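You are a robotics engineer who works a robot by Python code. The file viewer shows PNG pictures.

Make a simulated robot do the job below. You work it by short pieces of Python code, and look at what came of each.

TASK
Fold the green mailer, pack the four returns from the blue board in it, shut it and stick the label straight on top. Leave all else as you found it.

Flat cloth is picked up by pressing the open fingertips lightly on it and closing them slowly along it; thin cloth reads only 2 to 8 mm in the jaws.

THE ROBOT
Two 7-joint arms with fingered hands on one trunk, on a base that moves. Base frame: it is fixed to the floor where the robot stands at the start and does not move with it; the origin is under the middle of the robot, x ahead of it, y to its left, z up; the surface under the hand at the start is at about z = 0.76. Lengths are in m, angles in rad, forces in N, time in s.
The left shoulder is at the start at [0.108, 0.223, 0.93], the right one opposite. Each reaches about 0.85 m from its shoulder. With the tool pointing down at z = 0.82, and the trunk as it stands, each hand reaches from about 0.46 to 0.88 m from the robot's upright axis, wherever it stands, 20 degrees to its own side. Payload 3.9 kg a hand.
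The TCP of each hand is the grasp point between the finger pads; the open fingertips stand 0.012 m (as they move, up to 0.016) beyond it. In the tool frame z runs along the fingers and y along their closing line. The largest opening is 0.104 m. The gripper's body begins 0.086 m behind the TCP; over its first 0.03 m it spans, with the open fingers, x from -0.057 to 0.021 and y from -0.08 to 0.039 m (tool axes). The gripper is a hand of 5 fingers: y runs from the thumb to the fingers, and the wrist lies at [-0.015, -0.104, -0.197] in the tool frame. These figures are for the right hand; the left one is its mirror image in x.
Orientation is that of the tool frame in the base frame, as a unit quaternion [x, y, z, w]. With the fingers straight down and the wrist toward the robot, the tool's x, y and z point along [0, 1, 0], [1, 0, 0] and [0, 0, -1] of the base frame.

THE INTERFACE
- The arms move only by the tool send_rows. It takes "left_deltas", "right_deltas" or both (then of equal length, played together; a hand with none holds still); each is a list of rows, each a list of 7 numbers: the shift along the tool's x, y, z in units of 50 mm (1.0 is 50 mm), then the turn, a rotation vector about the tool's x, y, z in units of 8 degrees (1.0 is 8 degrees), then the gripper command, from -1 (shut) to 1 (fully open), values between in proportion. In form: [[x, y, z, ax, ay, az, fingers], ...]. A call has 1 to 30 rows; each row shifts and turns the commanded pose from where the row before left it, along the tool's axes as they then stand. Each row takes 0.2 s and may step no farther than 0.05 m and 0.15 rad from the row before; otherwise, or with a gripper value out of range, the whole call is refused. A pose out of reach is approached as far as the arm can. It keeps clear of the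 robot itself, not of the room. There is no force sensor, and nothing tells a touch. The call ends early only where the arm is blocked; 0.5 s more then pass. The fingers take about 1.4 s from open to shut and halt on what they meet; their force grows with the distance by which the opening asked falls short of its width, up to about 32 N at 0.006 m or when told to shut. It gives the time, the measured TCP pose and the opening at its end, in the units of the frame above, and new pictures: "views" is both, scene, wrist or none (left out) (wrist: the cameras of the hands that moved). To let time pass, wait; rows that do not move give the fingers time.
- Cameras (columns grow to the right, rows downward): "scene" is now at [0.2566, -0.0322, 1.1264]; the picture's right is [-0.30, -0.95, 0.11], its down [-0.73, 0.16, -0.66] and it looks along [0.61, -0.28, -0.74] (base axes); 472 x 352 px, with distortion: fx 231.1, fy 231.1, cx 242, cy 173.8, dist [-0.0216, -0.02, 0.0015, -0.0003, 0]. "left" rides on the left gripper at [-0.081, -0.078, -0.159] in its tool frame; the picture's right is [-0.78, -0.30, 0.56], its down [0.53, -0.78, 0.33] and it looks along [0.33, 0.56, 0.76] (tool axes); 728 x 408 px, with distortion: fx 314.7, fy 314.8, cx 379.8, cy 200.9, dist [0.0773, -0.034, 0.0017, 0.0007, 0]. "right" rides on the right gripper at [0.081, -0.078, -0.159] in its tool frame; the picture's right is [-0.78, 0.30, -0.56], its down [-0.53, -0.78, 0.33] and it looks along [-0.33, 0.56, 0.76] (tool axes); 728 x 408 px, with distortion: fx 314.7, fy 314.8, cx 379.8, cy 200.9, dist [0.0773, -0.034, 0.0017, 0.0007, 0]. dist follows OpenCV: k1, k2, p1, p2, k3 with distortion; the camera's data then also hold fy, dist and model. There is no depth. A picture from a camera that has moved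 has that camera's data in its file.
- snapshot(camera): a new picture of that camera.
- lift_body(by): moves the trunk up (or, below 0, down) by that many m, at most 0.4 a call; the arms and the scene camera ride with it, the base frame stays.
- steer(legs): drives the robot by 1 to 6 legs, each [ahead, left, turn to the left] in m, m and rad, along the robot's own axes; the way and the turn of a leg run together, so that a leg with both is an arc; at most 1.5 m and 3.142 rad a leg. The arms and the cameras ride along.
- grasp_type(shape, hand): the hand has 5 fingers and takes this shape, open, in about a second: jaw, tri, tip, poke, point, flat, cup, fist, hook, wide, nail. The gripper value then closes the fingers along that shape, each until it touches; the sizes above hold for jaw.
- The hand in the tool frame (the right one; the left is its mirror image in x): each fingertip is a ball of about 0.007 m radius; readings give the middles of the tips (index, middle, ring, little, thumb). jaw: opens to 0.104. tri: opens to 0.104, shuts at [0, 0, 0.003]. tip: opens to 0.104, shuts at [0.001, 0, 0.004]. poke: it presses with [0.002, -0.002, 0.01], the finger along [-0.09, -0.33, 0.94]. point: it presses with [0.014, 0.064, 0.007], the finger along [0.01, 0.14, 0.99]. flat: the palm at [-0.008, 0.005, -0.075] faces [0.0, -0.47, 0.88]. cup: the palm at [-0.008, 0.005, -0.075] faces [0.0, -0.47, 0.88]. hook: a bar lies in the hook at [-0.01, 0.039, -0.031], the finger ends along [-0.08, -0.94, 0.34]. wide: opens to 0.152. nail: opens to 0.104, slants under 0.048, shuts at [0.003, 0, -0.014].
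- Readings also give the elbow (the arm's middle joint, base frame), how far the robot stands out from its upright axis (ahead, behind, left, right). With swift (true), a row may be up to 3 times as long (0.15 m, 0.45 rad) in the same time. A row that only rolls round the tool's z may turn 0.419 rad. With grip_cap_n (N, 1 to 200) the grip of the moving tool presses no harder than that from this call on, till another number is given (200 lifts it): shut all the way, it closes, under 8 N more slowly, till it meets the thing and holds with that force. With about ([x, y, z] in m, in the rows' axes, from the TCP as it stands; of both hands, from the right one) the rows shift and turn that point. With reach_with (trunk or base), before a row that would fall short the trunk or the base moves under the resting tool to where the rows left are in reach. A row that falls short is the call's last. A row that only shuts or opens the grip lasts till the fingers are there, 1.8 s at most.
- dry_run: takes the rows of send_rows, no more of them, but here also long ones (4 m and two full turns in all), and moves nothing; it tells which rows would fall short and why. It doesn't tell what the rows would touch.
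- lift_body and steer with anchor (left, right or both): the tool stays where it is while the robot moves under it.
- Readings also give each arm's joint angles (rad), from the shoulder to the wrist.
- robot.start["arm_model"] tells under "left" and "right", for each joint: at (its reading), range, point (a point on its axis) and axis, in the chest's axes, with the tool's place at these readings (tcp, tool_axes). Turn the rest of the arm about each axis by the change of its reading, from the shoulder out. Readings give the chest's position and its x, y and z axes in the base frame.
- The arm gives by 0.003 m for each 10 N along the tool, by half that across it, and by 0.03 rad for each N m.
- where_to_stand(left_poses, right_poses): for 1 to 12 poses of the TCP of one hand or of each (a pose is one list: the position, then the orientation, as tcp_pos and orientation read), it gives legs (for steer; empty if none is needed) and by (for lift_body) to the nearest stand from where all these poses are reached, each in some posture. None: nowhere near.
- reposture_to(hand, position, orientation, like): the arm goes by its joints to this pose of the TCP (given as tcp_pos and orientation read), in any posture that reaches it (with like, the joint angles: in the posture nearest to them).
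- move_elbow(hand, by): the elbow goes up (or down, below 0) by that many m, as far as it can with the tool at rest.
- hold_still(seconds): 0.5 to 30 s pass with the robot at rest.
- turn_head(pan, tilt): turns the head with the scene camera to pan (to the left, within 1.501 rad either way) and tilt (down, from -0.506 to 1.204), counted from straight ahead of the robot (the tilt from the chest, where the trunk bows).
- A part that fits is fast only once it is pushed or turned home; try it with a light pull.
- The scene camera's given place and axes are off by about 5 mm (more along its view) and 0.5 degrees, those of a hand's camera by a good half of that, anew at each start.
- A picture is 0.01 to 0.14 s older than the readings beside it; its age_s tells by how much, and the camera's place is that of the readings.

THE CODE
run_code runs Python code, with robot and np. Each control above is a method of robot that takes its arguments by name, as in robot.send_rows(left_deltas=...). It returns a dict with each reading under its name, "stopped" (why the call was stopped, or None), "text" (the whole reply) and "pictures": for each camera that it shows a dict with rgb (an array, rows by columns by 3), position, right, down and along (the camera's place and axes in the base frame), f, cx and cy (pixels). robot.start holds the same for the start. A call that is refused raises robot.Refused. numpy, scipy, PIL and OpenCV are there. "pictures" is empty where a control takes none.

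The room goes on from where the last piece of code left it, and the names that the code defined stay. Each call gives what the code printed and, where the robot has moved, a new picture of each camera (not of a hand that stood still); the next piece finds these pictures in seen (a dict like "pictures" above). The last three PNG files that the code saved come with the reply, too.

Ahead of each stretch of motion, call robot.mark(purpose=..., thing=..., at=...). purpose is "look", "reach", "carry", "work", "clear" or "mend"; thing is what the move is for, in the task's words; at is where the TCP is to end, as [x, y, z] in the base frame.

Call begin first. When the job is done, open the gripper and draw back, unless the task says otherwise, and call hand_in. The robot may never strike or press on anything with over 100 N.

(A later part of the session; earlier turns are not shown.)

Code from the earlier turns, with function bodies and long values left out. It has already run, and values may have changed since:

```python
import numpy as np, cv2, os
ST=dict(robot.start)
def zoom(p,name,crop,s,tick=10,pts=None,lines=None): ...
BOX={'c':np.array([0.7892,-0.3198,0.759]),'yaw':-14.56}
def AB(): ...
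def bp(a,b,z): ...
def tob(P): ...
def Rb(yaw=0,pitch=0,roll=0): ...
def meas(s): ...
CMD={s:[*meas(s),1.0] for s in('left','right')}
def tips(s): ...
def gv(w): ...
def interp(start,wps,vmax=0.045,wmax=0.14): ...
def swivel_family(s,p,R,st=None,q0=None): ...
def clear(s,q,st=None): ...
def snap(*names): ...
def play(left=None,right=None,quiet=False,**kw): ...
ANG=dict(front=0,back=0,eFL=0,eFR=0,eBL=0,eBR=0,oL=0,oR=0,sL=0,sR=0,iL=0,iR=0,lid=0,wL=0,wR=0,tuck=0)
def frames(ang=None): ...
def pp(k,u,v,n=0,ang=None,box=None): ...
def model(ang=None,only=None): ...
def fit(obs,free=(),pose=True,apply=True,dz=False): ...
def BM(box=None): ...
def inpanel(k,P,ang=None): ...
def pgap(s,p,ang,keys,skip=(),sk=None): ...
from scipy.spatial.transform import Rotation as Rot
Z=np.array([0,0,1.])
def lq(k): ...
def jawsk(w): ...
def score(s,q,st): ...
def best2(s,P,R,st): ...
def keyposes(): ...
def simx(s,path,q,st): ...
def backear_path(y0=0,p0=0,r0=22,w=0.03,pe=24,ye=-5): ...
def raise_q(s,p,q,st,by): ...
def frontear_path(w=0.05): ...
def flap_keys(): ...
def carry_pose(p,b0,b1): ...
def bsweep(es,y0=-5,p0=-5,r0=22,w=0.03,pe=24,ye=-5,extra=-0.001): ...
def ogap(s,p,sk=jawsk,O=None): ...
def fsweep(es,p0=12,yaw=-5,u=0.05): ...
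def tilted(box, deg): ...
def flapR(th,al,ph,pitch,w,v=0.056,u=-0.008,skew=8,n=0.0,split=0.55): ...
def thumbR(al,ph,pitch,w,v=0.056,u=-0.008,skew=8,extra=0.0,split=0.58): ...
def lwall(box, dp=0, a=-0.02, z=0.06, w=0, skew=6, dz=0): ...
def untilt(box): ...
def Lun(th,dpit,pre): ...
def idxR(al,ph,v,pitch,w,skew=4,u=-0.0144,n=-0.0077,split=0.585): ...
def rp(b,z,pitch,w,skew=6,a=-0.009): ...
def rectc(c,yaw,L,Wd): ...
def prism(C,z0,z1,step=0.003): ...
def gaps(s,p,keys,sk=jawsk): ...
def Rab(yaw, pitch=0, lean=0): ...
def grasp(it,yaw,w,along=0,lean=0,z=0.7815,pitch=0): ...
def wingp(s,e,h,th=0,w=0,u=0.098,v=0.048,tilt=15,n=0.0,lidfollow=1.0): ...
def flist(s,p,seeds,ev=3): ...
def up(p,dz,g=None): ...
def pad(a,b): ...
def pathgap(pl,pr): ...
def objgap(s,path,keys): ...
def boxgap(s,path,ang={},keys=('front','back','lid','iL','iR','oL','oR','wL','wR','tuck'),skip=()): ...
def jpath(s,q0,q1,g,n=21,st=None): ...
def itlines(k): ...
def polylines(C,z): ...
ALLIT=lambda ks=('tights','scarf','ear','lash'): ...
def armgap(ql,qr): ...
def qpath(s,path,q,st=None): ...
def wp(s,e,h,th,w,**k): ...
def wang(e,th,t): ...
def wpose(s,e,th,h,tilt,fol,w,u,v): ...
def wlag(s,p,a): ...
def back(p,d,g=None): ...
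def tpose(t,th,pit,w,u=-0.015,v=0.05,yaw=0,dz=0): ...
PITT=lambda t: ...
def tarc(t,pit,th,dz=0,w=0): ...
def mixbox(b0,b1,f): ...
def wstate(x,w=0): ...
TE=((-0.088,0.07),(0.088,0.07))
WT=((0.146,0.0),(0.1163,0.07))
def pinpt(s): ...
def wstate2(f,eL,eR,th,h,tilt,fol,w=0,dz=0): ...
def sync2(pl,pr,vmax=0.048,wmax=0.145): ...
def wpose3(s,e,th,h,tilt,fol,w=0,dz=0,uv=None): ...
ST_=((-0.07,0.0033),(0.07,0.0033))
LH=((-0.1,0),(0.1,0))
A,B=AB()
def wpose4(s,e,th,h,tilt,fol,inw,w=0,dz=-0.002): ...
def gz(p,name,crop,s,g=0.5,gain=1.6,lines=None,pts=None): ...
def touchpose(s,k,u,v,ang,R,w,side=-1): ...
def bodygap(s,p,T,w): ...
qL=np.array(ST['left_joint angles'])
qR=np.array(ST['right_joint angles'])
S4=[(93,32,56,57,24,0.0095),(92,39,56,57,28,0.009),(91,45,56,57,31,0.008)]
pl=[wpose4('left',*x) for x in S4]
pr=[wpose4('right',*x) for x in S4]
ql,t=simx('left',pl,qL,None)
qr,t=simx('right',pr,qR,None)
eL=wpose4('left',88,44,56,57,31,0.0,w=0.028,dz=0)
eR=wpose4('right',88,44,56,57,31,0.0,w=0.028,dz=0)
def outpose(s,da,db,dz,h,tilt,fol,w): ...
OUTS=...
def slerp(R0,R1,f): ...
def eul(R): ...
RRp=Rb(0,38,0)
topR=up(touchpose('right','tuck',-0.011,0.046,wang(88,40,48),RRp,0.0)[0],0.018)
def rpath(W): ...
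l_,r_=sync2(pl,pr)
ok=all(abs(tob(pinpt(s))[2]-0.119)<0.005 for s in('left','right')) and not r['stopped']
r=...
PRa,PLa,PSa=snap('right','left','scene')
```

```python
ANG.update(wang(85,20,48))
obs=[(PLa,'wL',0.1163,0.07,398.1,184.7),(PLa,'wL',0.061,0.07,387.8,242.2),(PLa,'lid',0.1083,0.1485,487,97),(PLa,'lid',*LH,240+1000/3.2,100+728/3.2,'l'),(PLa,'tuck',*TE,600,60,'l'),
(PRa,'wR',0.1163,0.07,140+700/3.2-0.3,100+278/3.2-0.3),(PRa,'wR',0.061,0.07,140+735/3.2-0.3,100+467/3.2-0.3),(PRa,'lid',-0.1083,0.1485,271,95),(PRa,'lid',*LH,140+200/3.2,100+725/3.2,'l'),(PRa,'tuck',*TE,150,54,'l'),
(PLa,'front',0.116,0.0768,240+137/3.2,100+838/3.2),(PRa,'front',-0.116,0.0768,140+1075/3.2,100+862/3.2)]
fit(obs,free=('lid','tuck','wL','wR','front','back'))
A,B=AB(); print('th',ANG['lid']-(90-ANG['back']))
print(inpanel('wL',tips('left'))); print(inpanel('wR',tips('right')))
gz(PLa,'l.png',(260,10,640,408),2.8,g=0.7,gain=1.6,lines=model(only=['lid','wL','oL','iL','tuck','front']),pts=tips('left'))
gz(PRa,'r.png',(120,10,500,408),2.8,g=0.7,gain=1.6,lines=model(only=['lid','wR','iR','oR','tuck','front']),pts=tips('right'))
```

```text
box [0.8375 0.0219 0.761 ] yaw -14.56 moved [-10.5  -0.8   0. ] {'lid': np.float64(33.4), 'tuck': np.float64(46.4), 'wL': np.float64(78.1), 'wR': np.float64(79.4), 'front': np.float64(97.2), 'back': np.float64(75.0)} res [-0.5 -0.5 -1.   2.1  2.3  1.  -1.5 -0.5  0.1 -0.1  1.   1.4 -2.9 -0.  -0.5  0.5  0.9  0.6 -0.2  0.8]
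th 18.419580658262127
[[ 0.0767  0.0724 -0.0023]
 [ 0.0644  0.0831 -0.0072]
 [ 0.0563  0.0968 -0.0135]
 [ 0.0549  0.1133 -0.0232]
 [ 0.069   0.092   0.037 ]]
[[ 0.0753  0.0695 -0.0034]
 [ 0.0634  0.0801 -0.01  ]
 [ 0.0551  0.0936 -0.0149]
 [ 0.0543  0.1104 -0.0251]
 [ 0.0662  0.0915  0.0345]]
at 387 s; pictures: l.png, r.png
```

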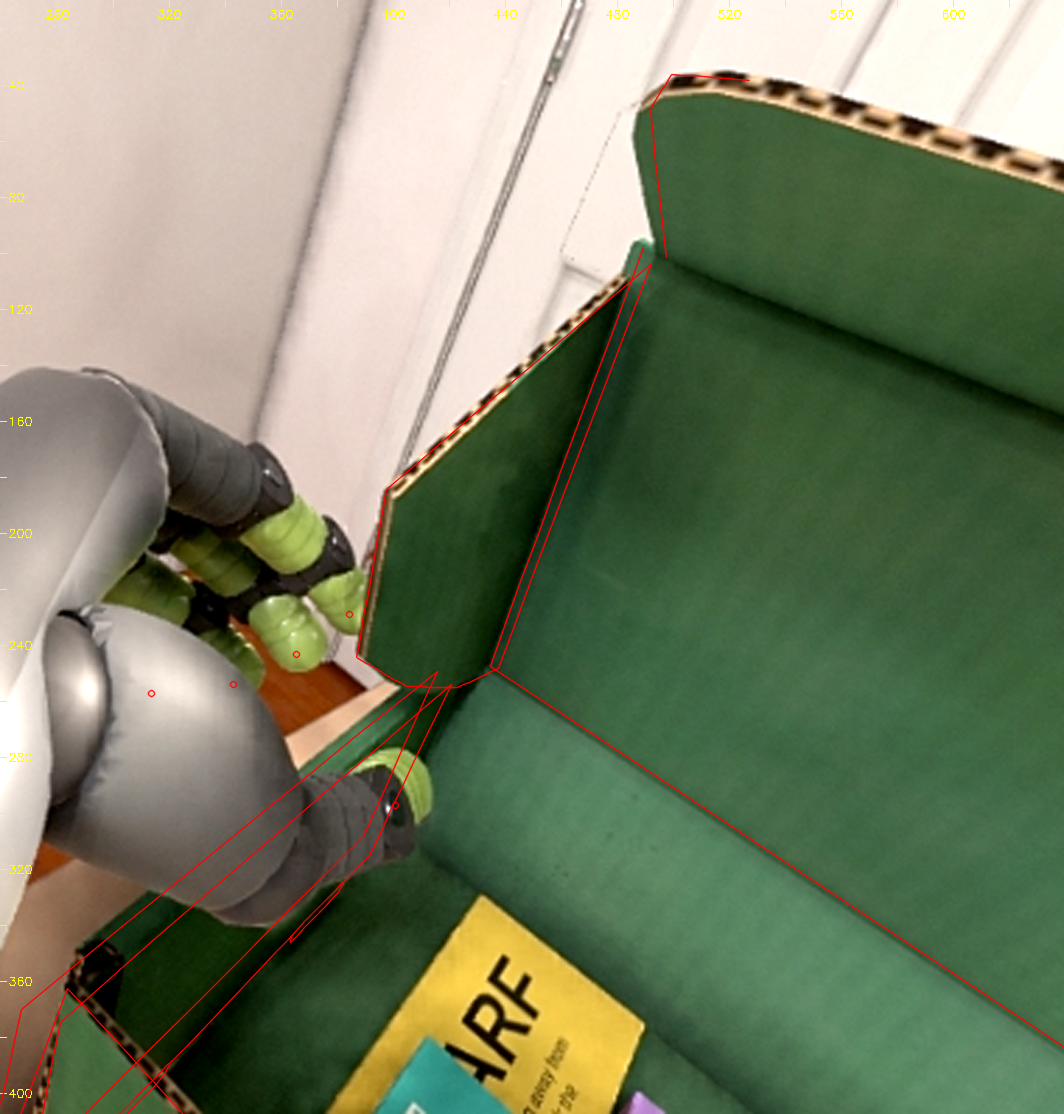

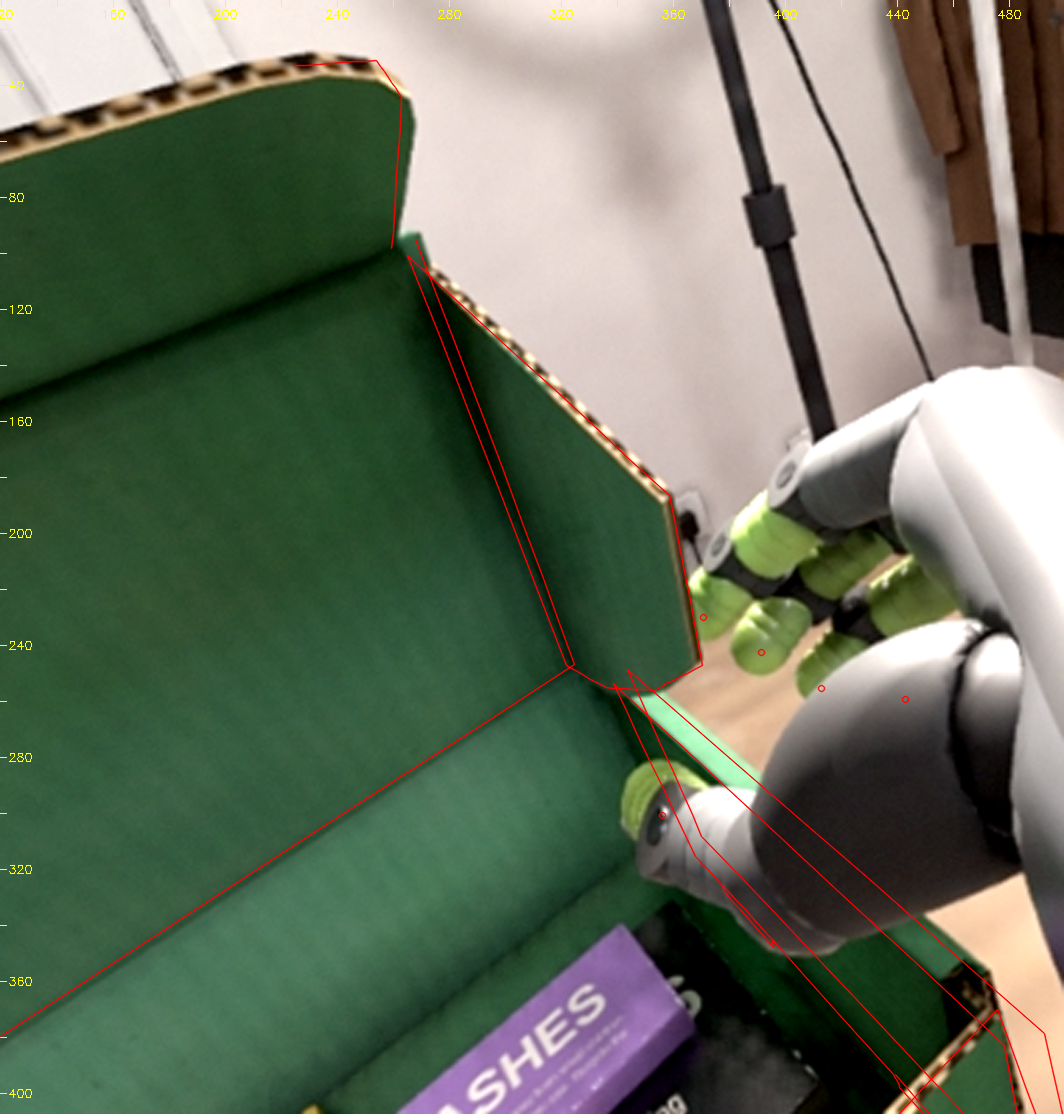

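```python
BOX.update(c=np.array([0.849,0.020,0.761]),yaw=-14.4); ANG.update(back=86.5,front=87); ANG.update(wang(80,19,47))
FT=((-0.116,0.0768),(0.116,0.0768)); FBt=((-0.116,0),(0.116,0))
obS=[(PSa,'front',*FBt,216.7,218.6,'l'),(PSa,'front',*FT,209.6,206,'l'),(PSa,'front',*FT,251,208.9,'l')]
obW=[(PLa,'sL',*ST_,260+330/2.8,10+738/2.8,'l'),(PRa,'sR',*ST_,120+720/2.8,10+745/2.8,'l')]
fit(obs+obS*2+obW,free=('lid','tuck','wL','wR','front'))
A,B=AB(); print('th',ANG['lid']-(90-ANG['back']))
print(inpanel('wL',tips('left'))); print(inpanel('wR',tips('right')))
print(np.round(tob(tips('left')),4)); print(np.round(tob(tips('right')),4))
gz(PLa,'l.png',(330,170,470,300),8,g=0.6,gain=1.7,lines=model(only=['wL']),pts=tips('left'))
gz(PRa,'r.png',(290,170,430,300),8,g=0.6,gain=1.7,lines=model(only=['wR']),pts=tips('right'))
```

```text
box [0.8512 0.0186 0.761 ] yaw -14.56 moved [ 2.5 -0.8 -0. ] {'lid': np.float64(22.8), 'tuck': np.float64(47.4), 'wL': np.float64(79.1), 'wR': np.float64(79.9), 'front': np.float64(86.5)} res [-1.2 -0.  -1.   2.6  1.6 -2.2 -3.3 -0.5  0.8  0.3  1.   1.9 -3.2 -3.  -2.2  0.4  0.4  0.  -0.4  0.8  0.4  0.3 -0.   0.4  0.3 -0.  -8.3  5.5]
th 19.25023358738118
[[ 0.0749  0.0707 -0.0037]
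 [ 0.0627  0.0815 -0.0087]
 [ 0.0548  0.0952 -0.0152]
 [ 0.0536  0.1116 -0.0252]
 [ 0.0676  0.0911  0.0353]]
[[ 0.0735  0.068  -0.0045]
 [ 0.0617  0.0786 -0.0112]
 [ 0.0536  0.0923 -0.0162]
 [ 0.0529  0.109  -0.0266]
 [ 0.0647  0.0904  0.0332]]
[[-0.0064  0.1225  0.1285]
 [-0.0115  0.1294  0.1138]
 [-0.0204  0.1384  0.1023]
 [-0.0334  0.1514  0.0965]
 [-0.0299  0.0881  0.1126]]
[[-0.0035 -0.1218  0.128 ]
 [-0.0084 -0.1302  0.1138]
 [-0.0175 -0.1376  0.102 ]
 [-0.0311 -0.1507  0.0966]
 [-0.0276 -0.0887  0.1103]]
at 387 s; pictures: l.png, r.png
```

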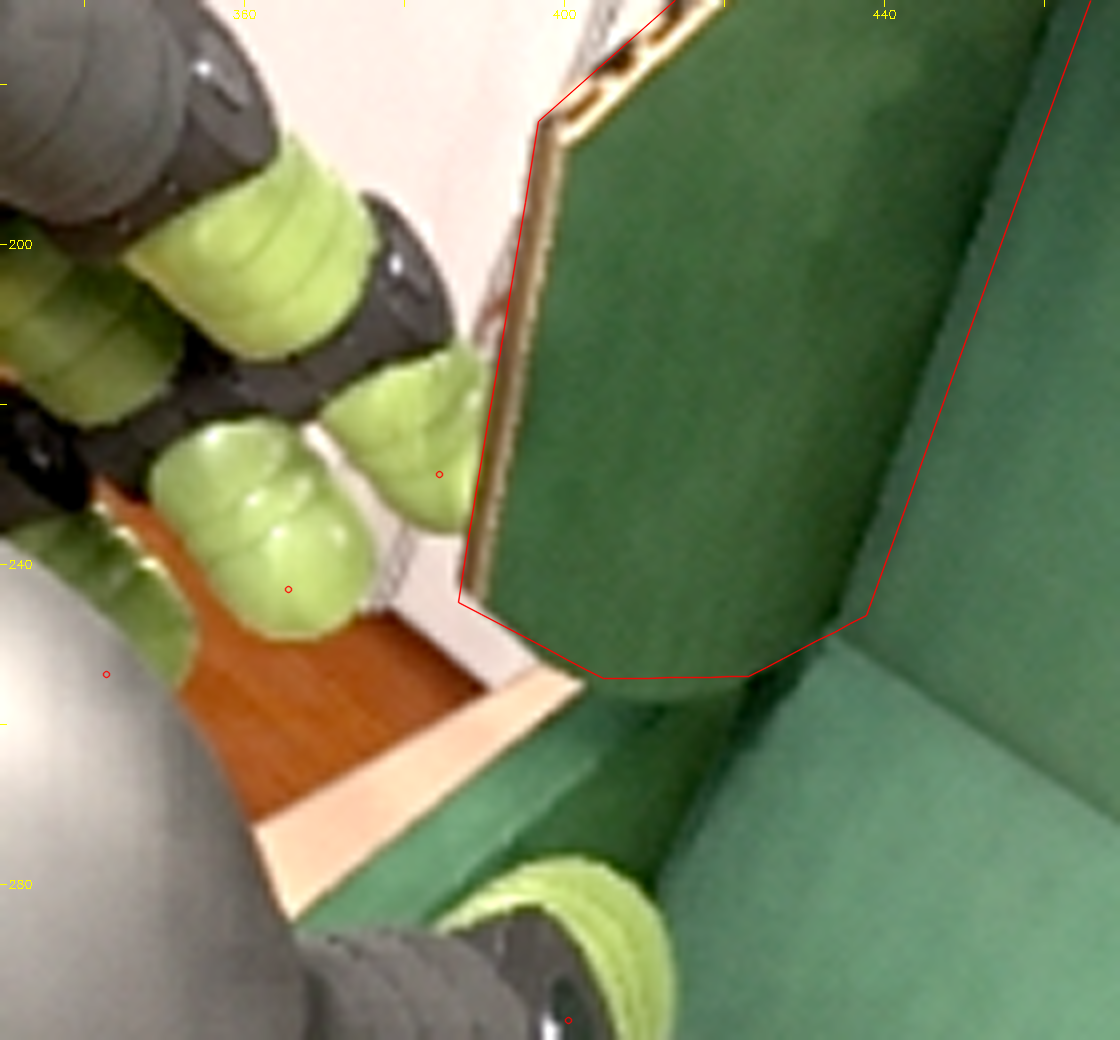

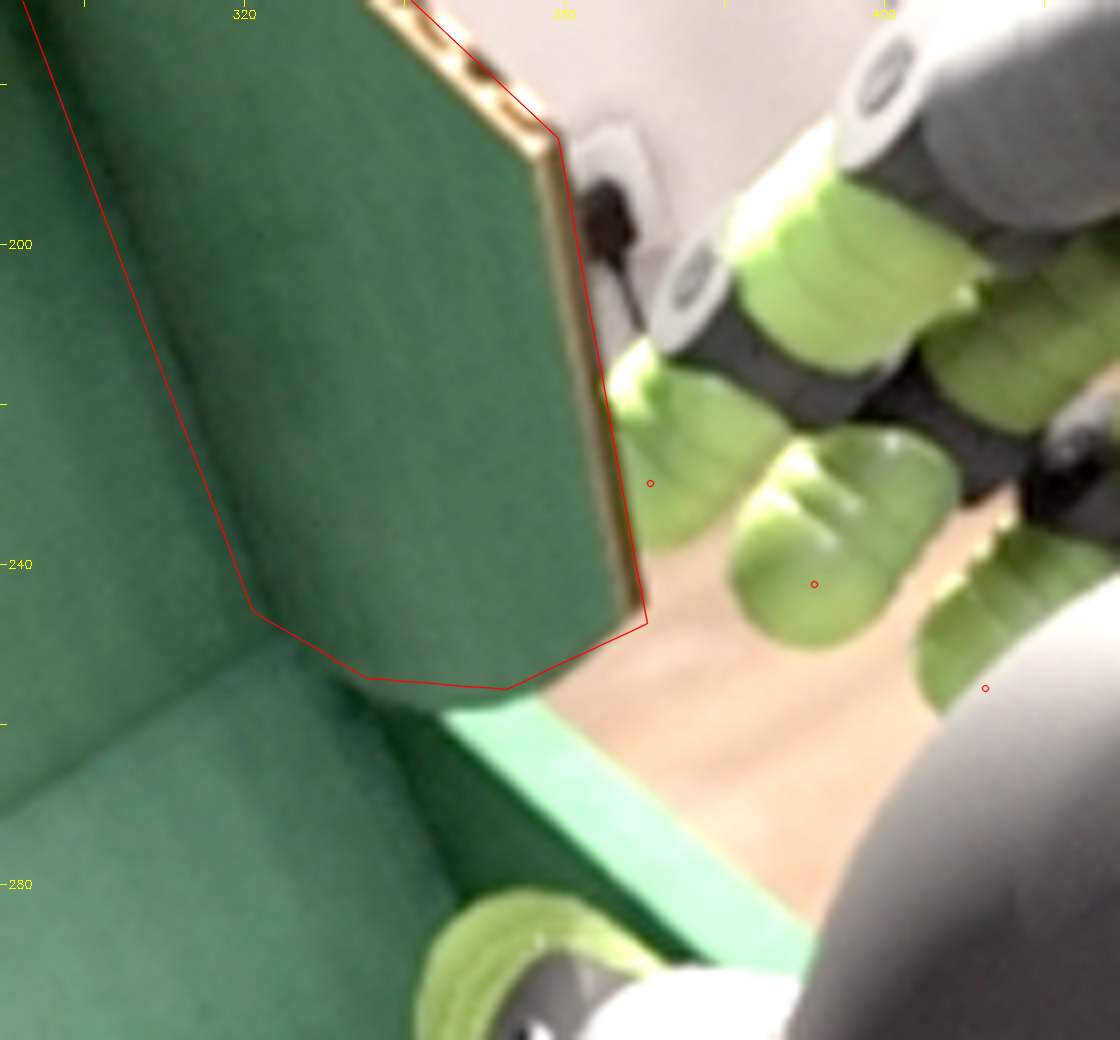

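```python
qL=np.array(ST['left_joint angles']); qR=np.array(ST['right_joint angles'])
IDX={s:inpanel('w'+s[0].upper(),tips(s))[0] for s in('left','right')}; IT0={s:(tips(s)[0]-meas(s)[0])@meas(s)[1] for s in('left','right')}
def follow(s,e,th,h,tilt,fol,dn=0):
    R=wpose(s,e,th,h,tilt,fol,0.028,0.09,0.04)[1]; u,v,n=IDX[s]
    return (pp('w'+s[0].upper(),u,v,n+dn,wang(e,th,47))-R@IT0[s],R,gv(0.028))
for s in('left','right'): print(np.round(tob(follow(s,79.5,19.2,56,57,31)[0])-tob(CMD[s][0]),4))
S5=[(72,17.5,55,58,26),(63,16.5,53,60,21),(54,15.5,50,62,16),(45,15,48,63,12),(40,15,46,64,10,-0.002)]
for s,q in(('left',qL),('right',qR)):
    p=[follow(s,*x) for x in S5]; P0=wpose(s,44,15,46,64,10,0.028,0.095,0.04)
    q1,t=simx(s,p,q,None); print(s,t,np.round(tob(p[-1][0]),3),boxgap(s,p,wang(44,15,47),keys=('lid','tuck','front','oL','oR')))
    q2,t=simx(s,interp(p[-1],[P0],0.01),q1,None); print('   ',t,np.round(tob(P0[0]),3),boxgap(s,interp(p[-1],[P0],0.01),wang(44,15,47),keys=('wL','wR')))
flist('right',follow('right',*S5[-1]),[q1],2)
```

```text
[-0.0012 -0.0019  0.0008]
[-0.      0.0001 -0.0013]
left card 0.606 prn 0.267 tab 0.165 err 0.000 |q6| 1.22 jump 0.19 marg 0.33 q [ 1.03  0.94 -1.36  1.93  0.24 -1.22  2.19] [0.004 0.152 0.139] (0.033, 'rtip', 0)
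    card 0.655 prn 0.361 tab 0.221 err 0.000 |q6| 1.23 jump 0.02 marg 0.59 q [ 1.11  0.88 -1.33  1.88  0.31 -1.26  2.13] [0.029 0.137 0.167] (0.003, 'itip', 0)
right card 0.080 prn 0.119 tab 0.164 err 0.000 |q6| 1.55 jump 0.16 marg 0.36 q [ 1.03  0.41 -1.35  1.76  0.12 -1.55  2.22] [ 0.007 -0.151  0.139] (0.032, 'rtip', 0)
    card 0.085 prn 0.205 tab 0.222 err 0.000 |q6| 1.56 jump 0.02 marg 0.45 q [ 1.09  0.35 -1.32  1.69  0.18 -1.56  2.17] [ 0.029 -0.137  0.167] (0.005, 'itip', 0)
  fam
      [ 1.75  0.24 -2.26  1.76  0.61 -1.27  2.93] elbow [ 0.549 -0.294  1.23 ] card/printer/sign/table [0.246 0.2   0.44  0.215]
      [ 1.52  0.37 -1.97  1.76  0.46 -1.41  2.69] elbow [ 0.53  -0.328  1.165] card/printer/sign/table [0.179 0.2   0.424 0.215]
      [ 1.28  0.43 -1.66  1.76  0.3  -1.5   2.46] elbow [ 0.506 -0.339  1.097] card/printer/sign/table [0.113 0.2   0.436 0.215]
      [ 1.03  0.41 -1.35  1.76  0.12 -1.55  2.22] elbow [ 0.48  -0.328  1.033] card/printer/sign/table [0.08  0.199 0.463 0.215]
      [ 0.8   0.33 -1.06  1.76 -0.06 -1.56  1.97] elbow [ 0.452 -0.295  0.975] card/printer/sign/table [0.098 0.164 0.463 0.215]
      [ 0.59  0.18 -0.78  1.76 -0.26 -1.52  1.71] elbow [ 0.425 -0.241  0.929] card/printer/sign/table [0.139 0.126 0.463 0.169]
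      [ 0.43 -0.03 -0.53  1.76 -0.44 -1.42  1.44] elbow [ 0.402 -0.169  0.901] card/printer/sign/table [0.201 0.08  0.463 0.141]
      [ 0.32 -0.28 -0.3   1.76 -0.61 -1.27  1.18] elbow [ 0.387 -0.085  0.901] card/printer/sign/table [0.279 0.071 0.463 0.141]
at 387 s; pictures: none, as the robot has not moved
```

```python
for hh,tt in((56,64),(58,68),(62,66)):
    S5=[(72,17.5,56+(hh-56)*0.3,58+(tt-58)*0.3,25),(63,16.5,56+(hh-56)*0.6,58+(tt-58)*0.6,19),(54,15.5,hh,tt,14),(46,15,hh,tt,10),(41,15,hh,tt,8,-0.002)]
    PP={}
    for s,q in(('left',qL),('right',qR)):
        p=[follow(s,*x) for x in S5]; P0=wpose(s,44,15,hh,tt,8,0.028,0.095,0.04); PP[s]=p+[P0]
        q1,t=simx(s,p,q,None); q2,t2=simx(s,interp(p[-1],[P0],0.01),q1,None)
        if s=='right': print(hh,tt,t,'|',t2,boxgap(s,p+[P0],wang(44,15,47),keys=('lid','tuck','front','oL','oR')),boxgap(s,interp(p[-1],[P0],0.01),wang(44,15,47),keys=('wL','wR')),min(clear('right',x)[0] for x in swivel_family('right',p[-1][0],p[-1][1],None,q1)))
    print(pathgap(PP['left'],PP['right']))
```

```text
56 64 card 0.111 prn 0.128 tab 0.169 err 0.000 |q6| 1.68 jump 0.17 marg 0.29 q [ 1.    0.31 -1.28  1.68  0.11 -1.71  2.27] | card 0.116 prn 0.197 tab 0.225 err 0.000 |q6| 1.71 jump 0.02 marg 0.30 q [ 1.06  0.26 -1.25  1.62  0.15 -1.71  2.23] (0.021, 't', 5) (0.003, 'mtip', 0) 0.11141154996404963
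(0.071, 'c', 'c', 0)
58 68 card 0.121 prn 0.131 tab 0.171 err 0.000 |q6| 1.69 jump 0.19 marg 0.22 q [ 1.01  0.26 -1.25  1.63  0.14 -1.78  2.23] | card 0.132 prn 0.199 tab 0.230 err 0.000 |q6| 1.78 jump 0.02 marg 0.23 q [ 1.07  0.21 -1.22  1.56  0.17 -1.78  2.18] (0.014, 't', 5) (0.002, 'mtip', 0) 0.12644206852513204
(0.065, 'c', 'c', 0)
62 66 card 0.123 prn 0.131 tab 0.170 err 0.000 |q6| 1.70 jump 0.18 marg 0.20 q [ 0.99  0.23 -1.24  1.61  0.1  -1.8   2.29] | card 0.139 prn 0.193 tab 0.227 err 0.000 |q6| 1.80 jump 0.02 marg 0.20 q [ 1.05  0.19 -1.21  1.55  0.13 -1.81  2.24] (0.014, 't', 5) (0.001, 'mtip', 0) 0.13186341603837035
(0.065, 'c', 'c', 0)
at 387 s; pictures: none, as the robot has not moved
```

```python
S5=[(72,17.5,56,59,26),(63,16.5,56,61,20),(54,15.5,56,63,15),(46,15,56,64,11),(41,15,56,64,10,-0.002)]
pl=[follow('left',*x) for x in S5]; pr=[follow('right',*x) for x in S5]
l_,r_=sync2(pl,pr)
robot.mark(purpose='mend',thing='green mailer wings',at=[float(v) for v in wpose('right',44,15,56,64,10,0.028,0.095,0.04)[0]])
r=play(left=l_,right=r_,views='both')
ANG.update(wang(44,15,47))
PRa,PLa,PSa=snap('right','left','scene')
gz(PLa,'l.png',(260,10,640,408),2.8,g=0.7,gain=1.6,lines=model(only=['lid','wL','oL','iL','tuck','front']),pts=tips('left'))
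gz(PRa,'r.png',(120,10,500,408),2.8,g=0.7,gain=1.6,lines=model(only=['lid','wR','iR','oR','tuck','front']),pts=tips('right'))
zoom(PSa,'s.png',(160,95,300,235),7,tick=10,lines=model(only=['front','wL','wR','tuck','lid']))
```

```text
t 389.2 stopped None
left tcp(box) [0.006  0.1484 0.1392] off mm(a,b,z) [ 0.3  0.3 -0.3] rot [-0.001  0.    -0.004] w 0.029
    q [0.997, 0.864, -1.297, 1.922, 0.216, -1.41, 2.293] clear [0.636 0.337 0.755 0.215]
right tcp(box) [ 0.0089 -0.1478  0.1392] off mm(a,b,z) [ 1.1 -0.8  0.4] rot [0.    0.001 0.   ] w 0.0302
    q [0.937, 0.29, -1.225, 1.696, 0.01, -1.714, 2.229] clear [0.113 0.178 0.478 0.215]
at 389 s; pictures: scene, right, left, l.png, r.png, s.png
```

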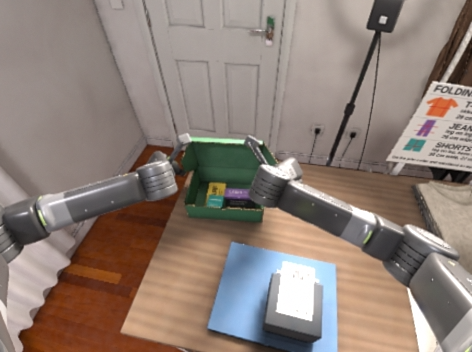

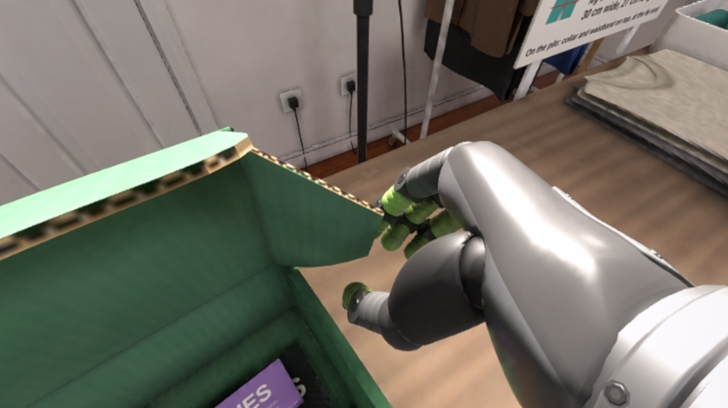

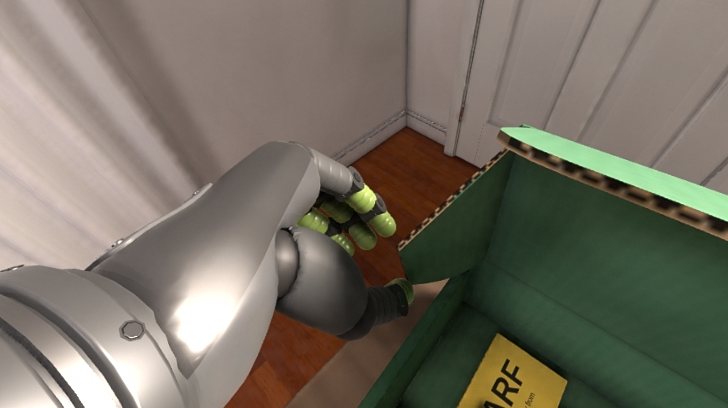

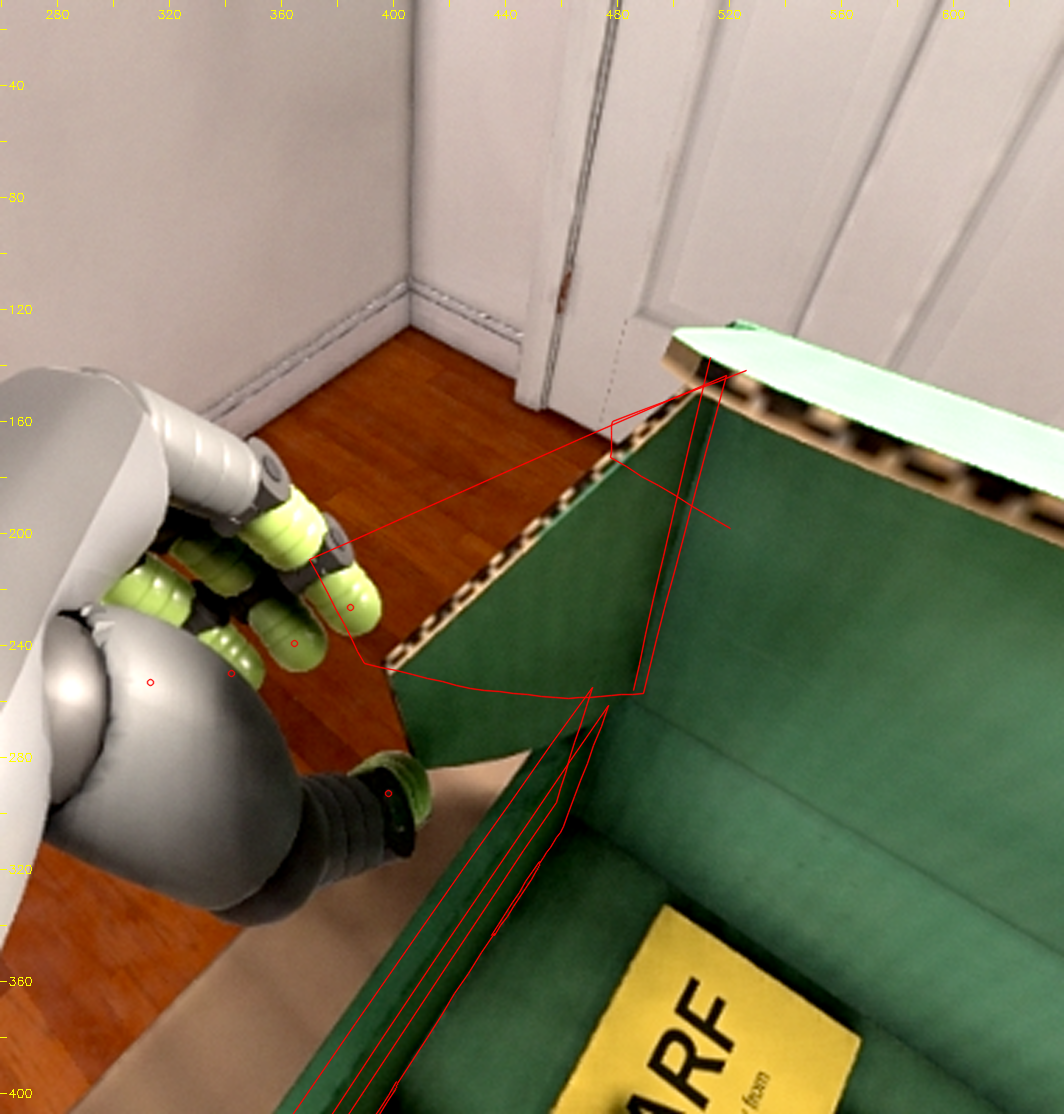

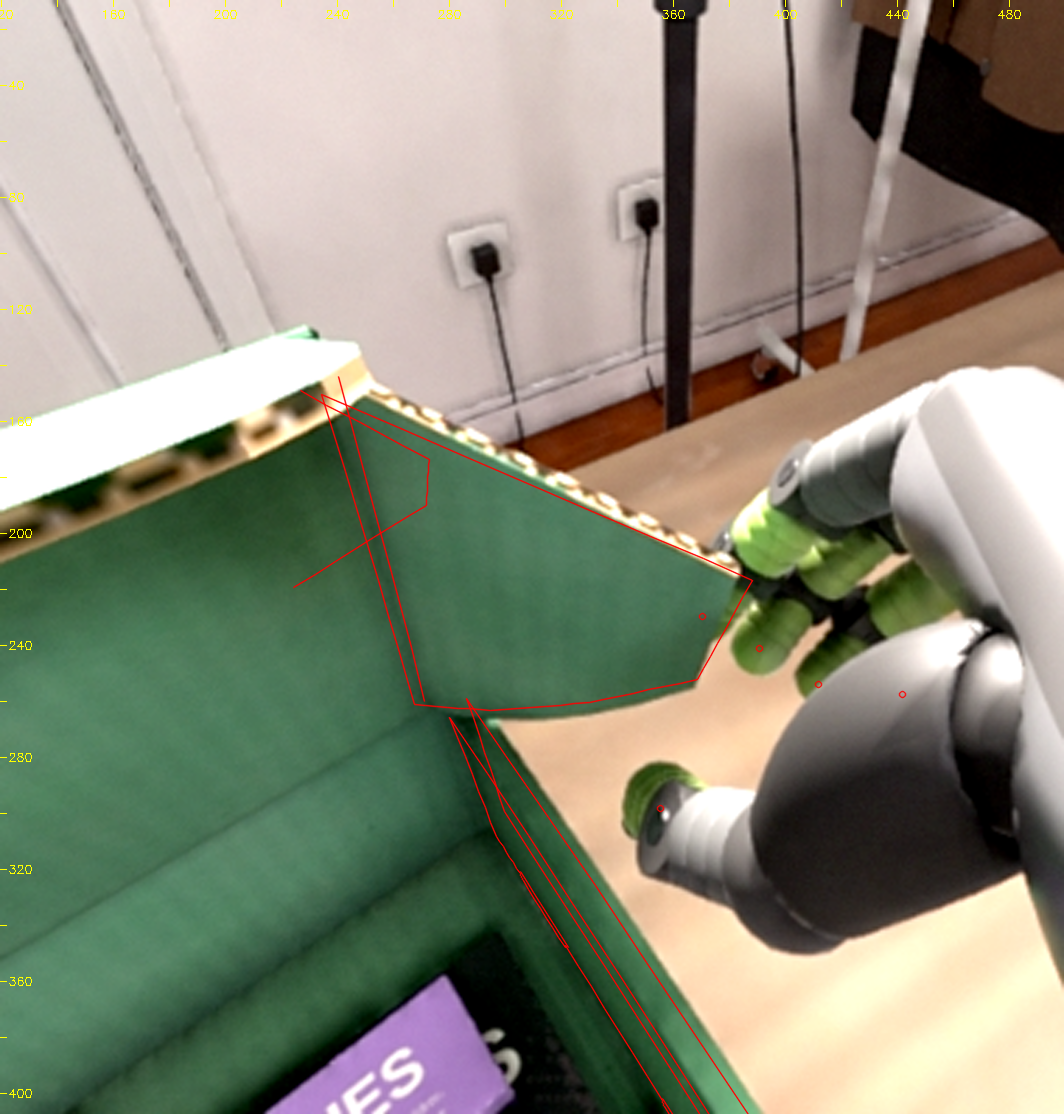

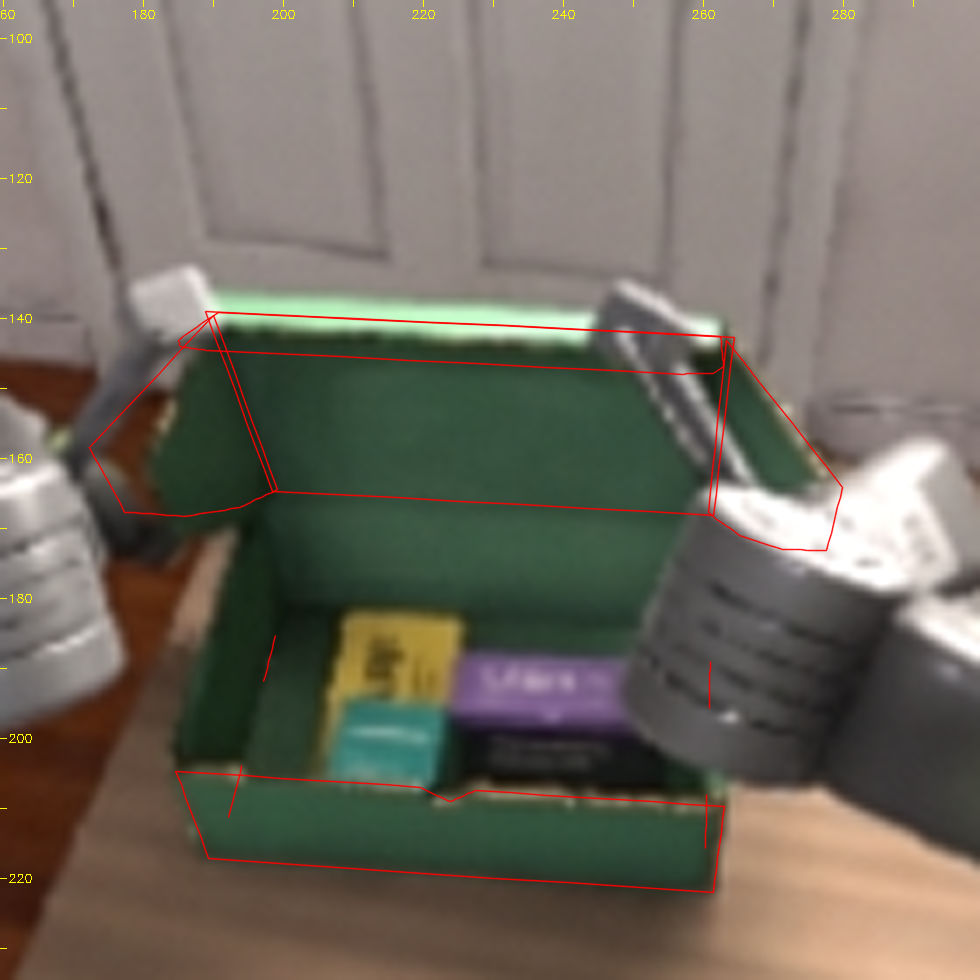

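```python
ANG.update(wL=70,wR=48)
obs=[(PLa,'wL',0.1163,0.07,398.2,248.2),(PLa,'lid',0.1083,0.1485,521.5,124.7),(PLa,'tuck',*TE,581,174,'l'),(PLa,'lid',*LH,581,319.7,'l'),(PLa,'wL',*WT,260+600/2.8,10+468/2.8,'l'),
(PRa,'wR',0.1163,0.07,384.7,214),(PRa,'wR',0.061,0.07,368.3,254.7),(PRa,'lid',-0.1083,0.1485,231,126.8),(PRa,'tuck',*TE,173.3,178.3,'l'),(PRa,'lid',*LH,191,309,'l')]
obS=[(PSa,'front',0.116,0.0768,184.7,204.6),(PSa,'front',-0.116,0.0768,262.7,209.6),(PSa,'front',-0.116,0,261.7,222),(PSa,'front',0.116,0,189.1,217.1)]
fit(obs+obS*2,free=('lid','tuck','wL','wR'))
A,B=AB(); th0=ANG['lid']-(90-ANG['back']); print('th',th0)
print(inpanel('wL',tips('left'))); print(inpanel('wR',tips('right')))
qL=np.array(ST['left_joint angles']); qR=np.array(ST['right_joint angles'])
G2={}
for s,q in(('left',qL),('right',qR)):
    k='w'+s[0].upper(); P0=wpose(s,ANG[k],th0,56,62,10,0.028,0.095,0.04); c=tuple(CMD[s])
    N=BM()@frames()[k][3]; d=(P0[0]-c[0])@N
    p=interp(c,[(c[0]+N*d*0.85+0.12*(P0[0]-c[0]-N*d),c[1],c[2]),P0]); G2[s]=p
    pf=interp(c,p,0.004)
    print(s,round(d,4),simx(s,pf,q,None)[1],[boxgap(s,[x],{},keys=(k,))[0] for x in pf],boxgap(s,pf,{},keys=('lid','tuck','oL','oR')))
```

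```text
box [0.8476 0.0183 0.761 ] yaw -14.08 moved [-3.5 -1.2  0. ] {'lid': np.float64(14.1), 'tuck': np.float64(49.0), 'wL': np.float64(68.7), 'wR': np.float64(49.3)} res [-3.8  1.9  2.4 -0.4 -2.3 -2.8  1.6 -3.  -1.3 -1.5  0.5  0.1  0.2  2.3  1.4  0.2  1.4  0.9  0.9  0.2  0.7  0.5  1.3  0.2  1.4  0.9  0.9  0.2  0.7  0.5  1.3]
th 10.638662580377613
[[ 0.0705  0.0607 -0.0374]
 [ 0.0621  0.0756 -0.0414]
 [ 0.0591  0.0919 -0.0453]
 [ 0.0632  0.1093 -0.0526]
 [ 0.0688  0.0763  0.0028]]
[[ 0.07    0.0682 -0.0136]
 [ 0.0624  0.0833 -0.0132]
 [ 0.0591  0.0992 -0.0094]
 [ 0.064   0.1182 -0.0098]
 [ 0.0682  0.0687  0.03  ]]
left 0.018 card 0.615 prn 0.327 tab 0.216 err 0.000 |q6| 1.42 jump 0.01 marg 0.53 q [ 1.05  0.78 -1.27  1.9   0.24 -1.47  2.28] [-0.0, 0.003, 0.006, 0.01, 0.009, 0.01, 0.01, 0.01, 0.011, 0.011, 0.011, 0.011, 0.011] (0.027, 'itip', 12)
right -0.0088 card 0.113 prn 0.179 tab 0.216 err 0.000 |q6| 1.68 jump 0.01 marg 0.31 q [ 1.    0.25 -1.19  1.64  0.04 -1.68  2.2 ] [0.006, 0.009, 0.011, 0.011, 0.01, 0.01, 0.01, 0.01, 0.01, 0.01, 0.009, 0.009] (0.029, 't', 11)
at 389 s; pictures: none, as the robot has not moved
```

```python
l_,r_=sync2(G2['left'],G2['right']); print(len(l_),pathgap(l_,r_))
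r=play(left=l_+[up(l_[-1],0,-1.0)],right=r_+[up(r_[-1],0,-1.0)],views='both',grip_cap_n=200)
PRa,PLa,PSa=snap('right','left','scene')
gz(PLa,'l.png',(260,10,640,408),2.8,g=0.7,gain=1.6,lines=model(only=['lid','wL','oL','iL','tuck','front']),pts=tips('left'))
gz(PRa,'r.png',(120,10,500,408),2.8,g=0.7,gain=1.6,lines=model(only=['lid','wR','iR','oR','tuck','front']),pts=tips('right'))
zoom(PSa,'s.png',(160,95,300,235),7,tick=10,lines=model(only=['front','wL','wR','tuck','lid']))
```

```text
2 (0.086, 'c', 'c', 1)
t 392.2 stopped None
left tcp(box) [0.0276 0.1213 0.1661] off mm(a,b,z) [ 1.7 -0.6 -2.5] rot [ 0.002 -0.002  0.002] w 0.0
    q [1.037, 0.778, -1.267, 1.897, 0.222, -1.475, 2.279] clear [0.614 0.334 0.724 0.239]
right tcp(box) [ 0.0327 -0.131   0.1686] off mm(a,b,z) [-0.   2.5 -1.3] rot [-0.003  0.003 -0.   ] w 0.0
    q [0.998, 0.246, -1.201, 1.642, 0.035, -1.695, 2.204] clear [0.13  0.195 0.473 0.243]
at 392 s; pictures: scene, right, left, l.png, r.png, s.png
```

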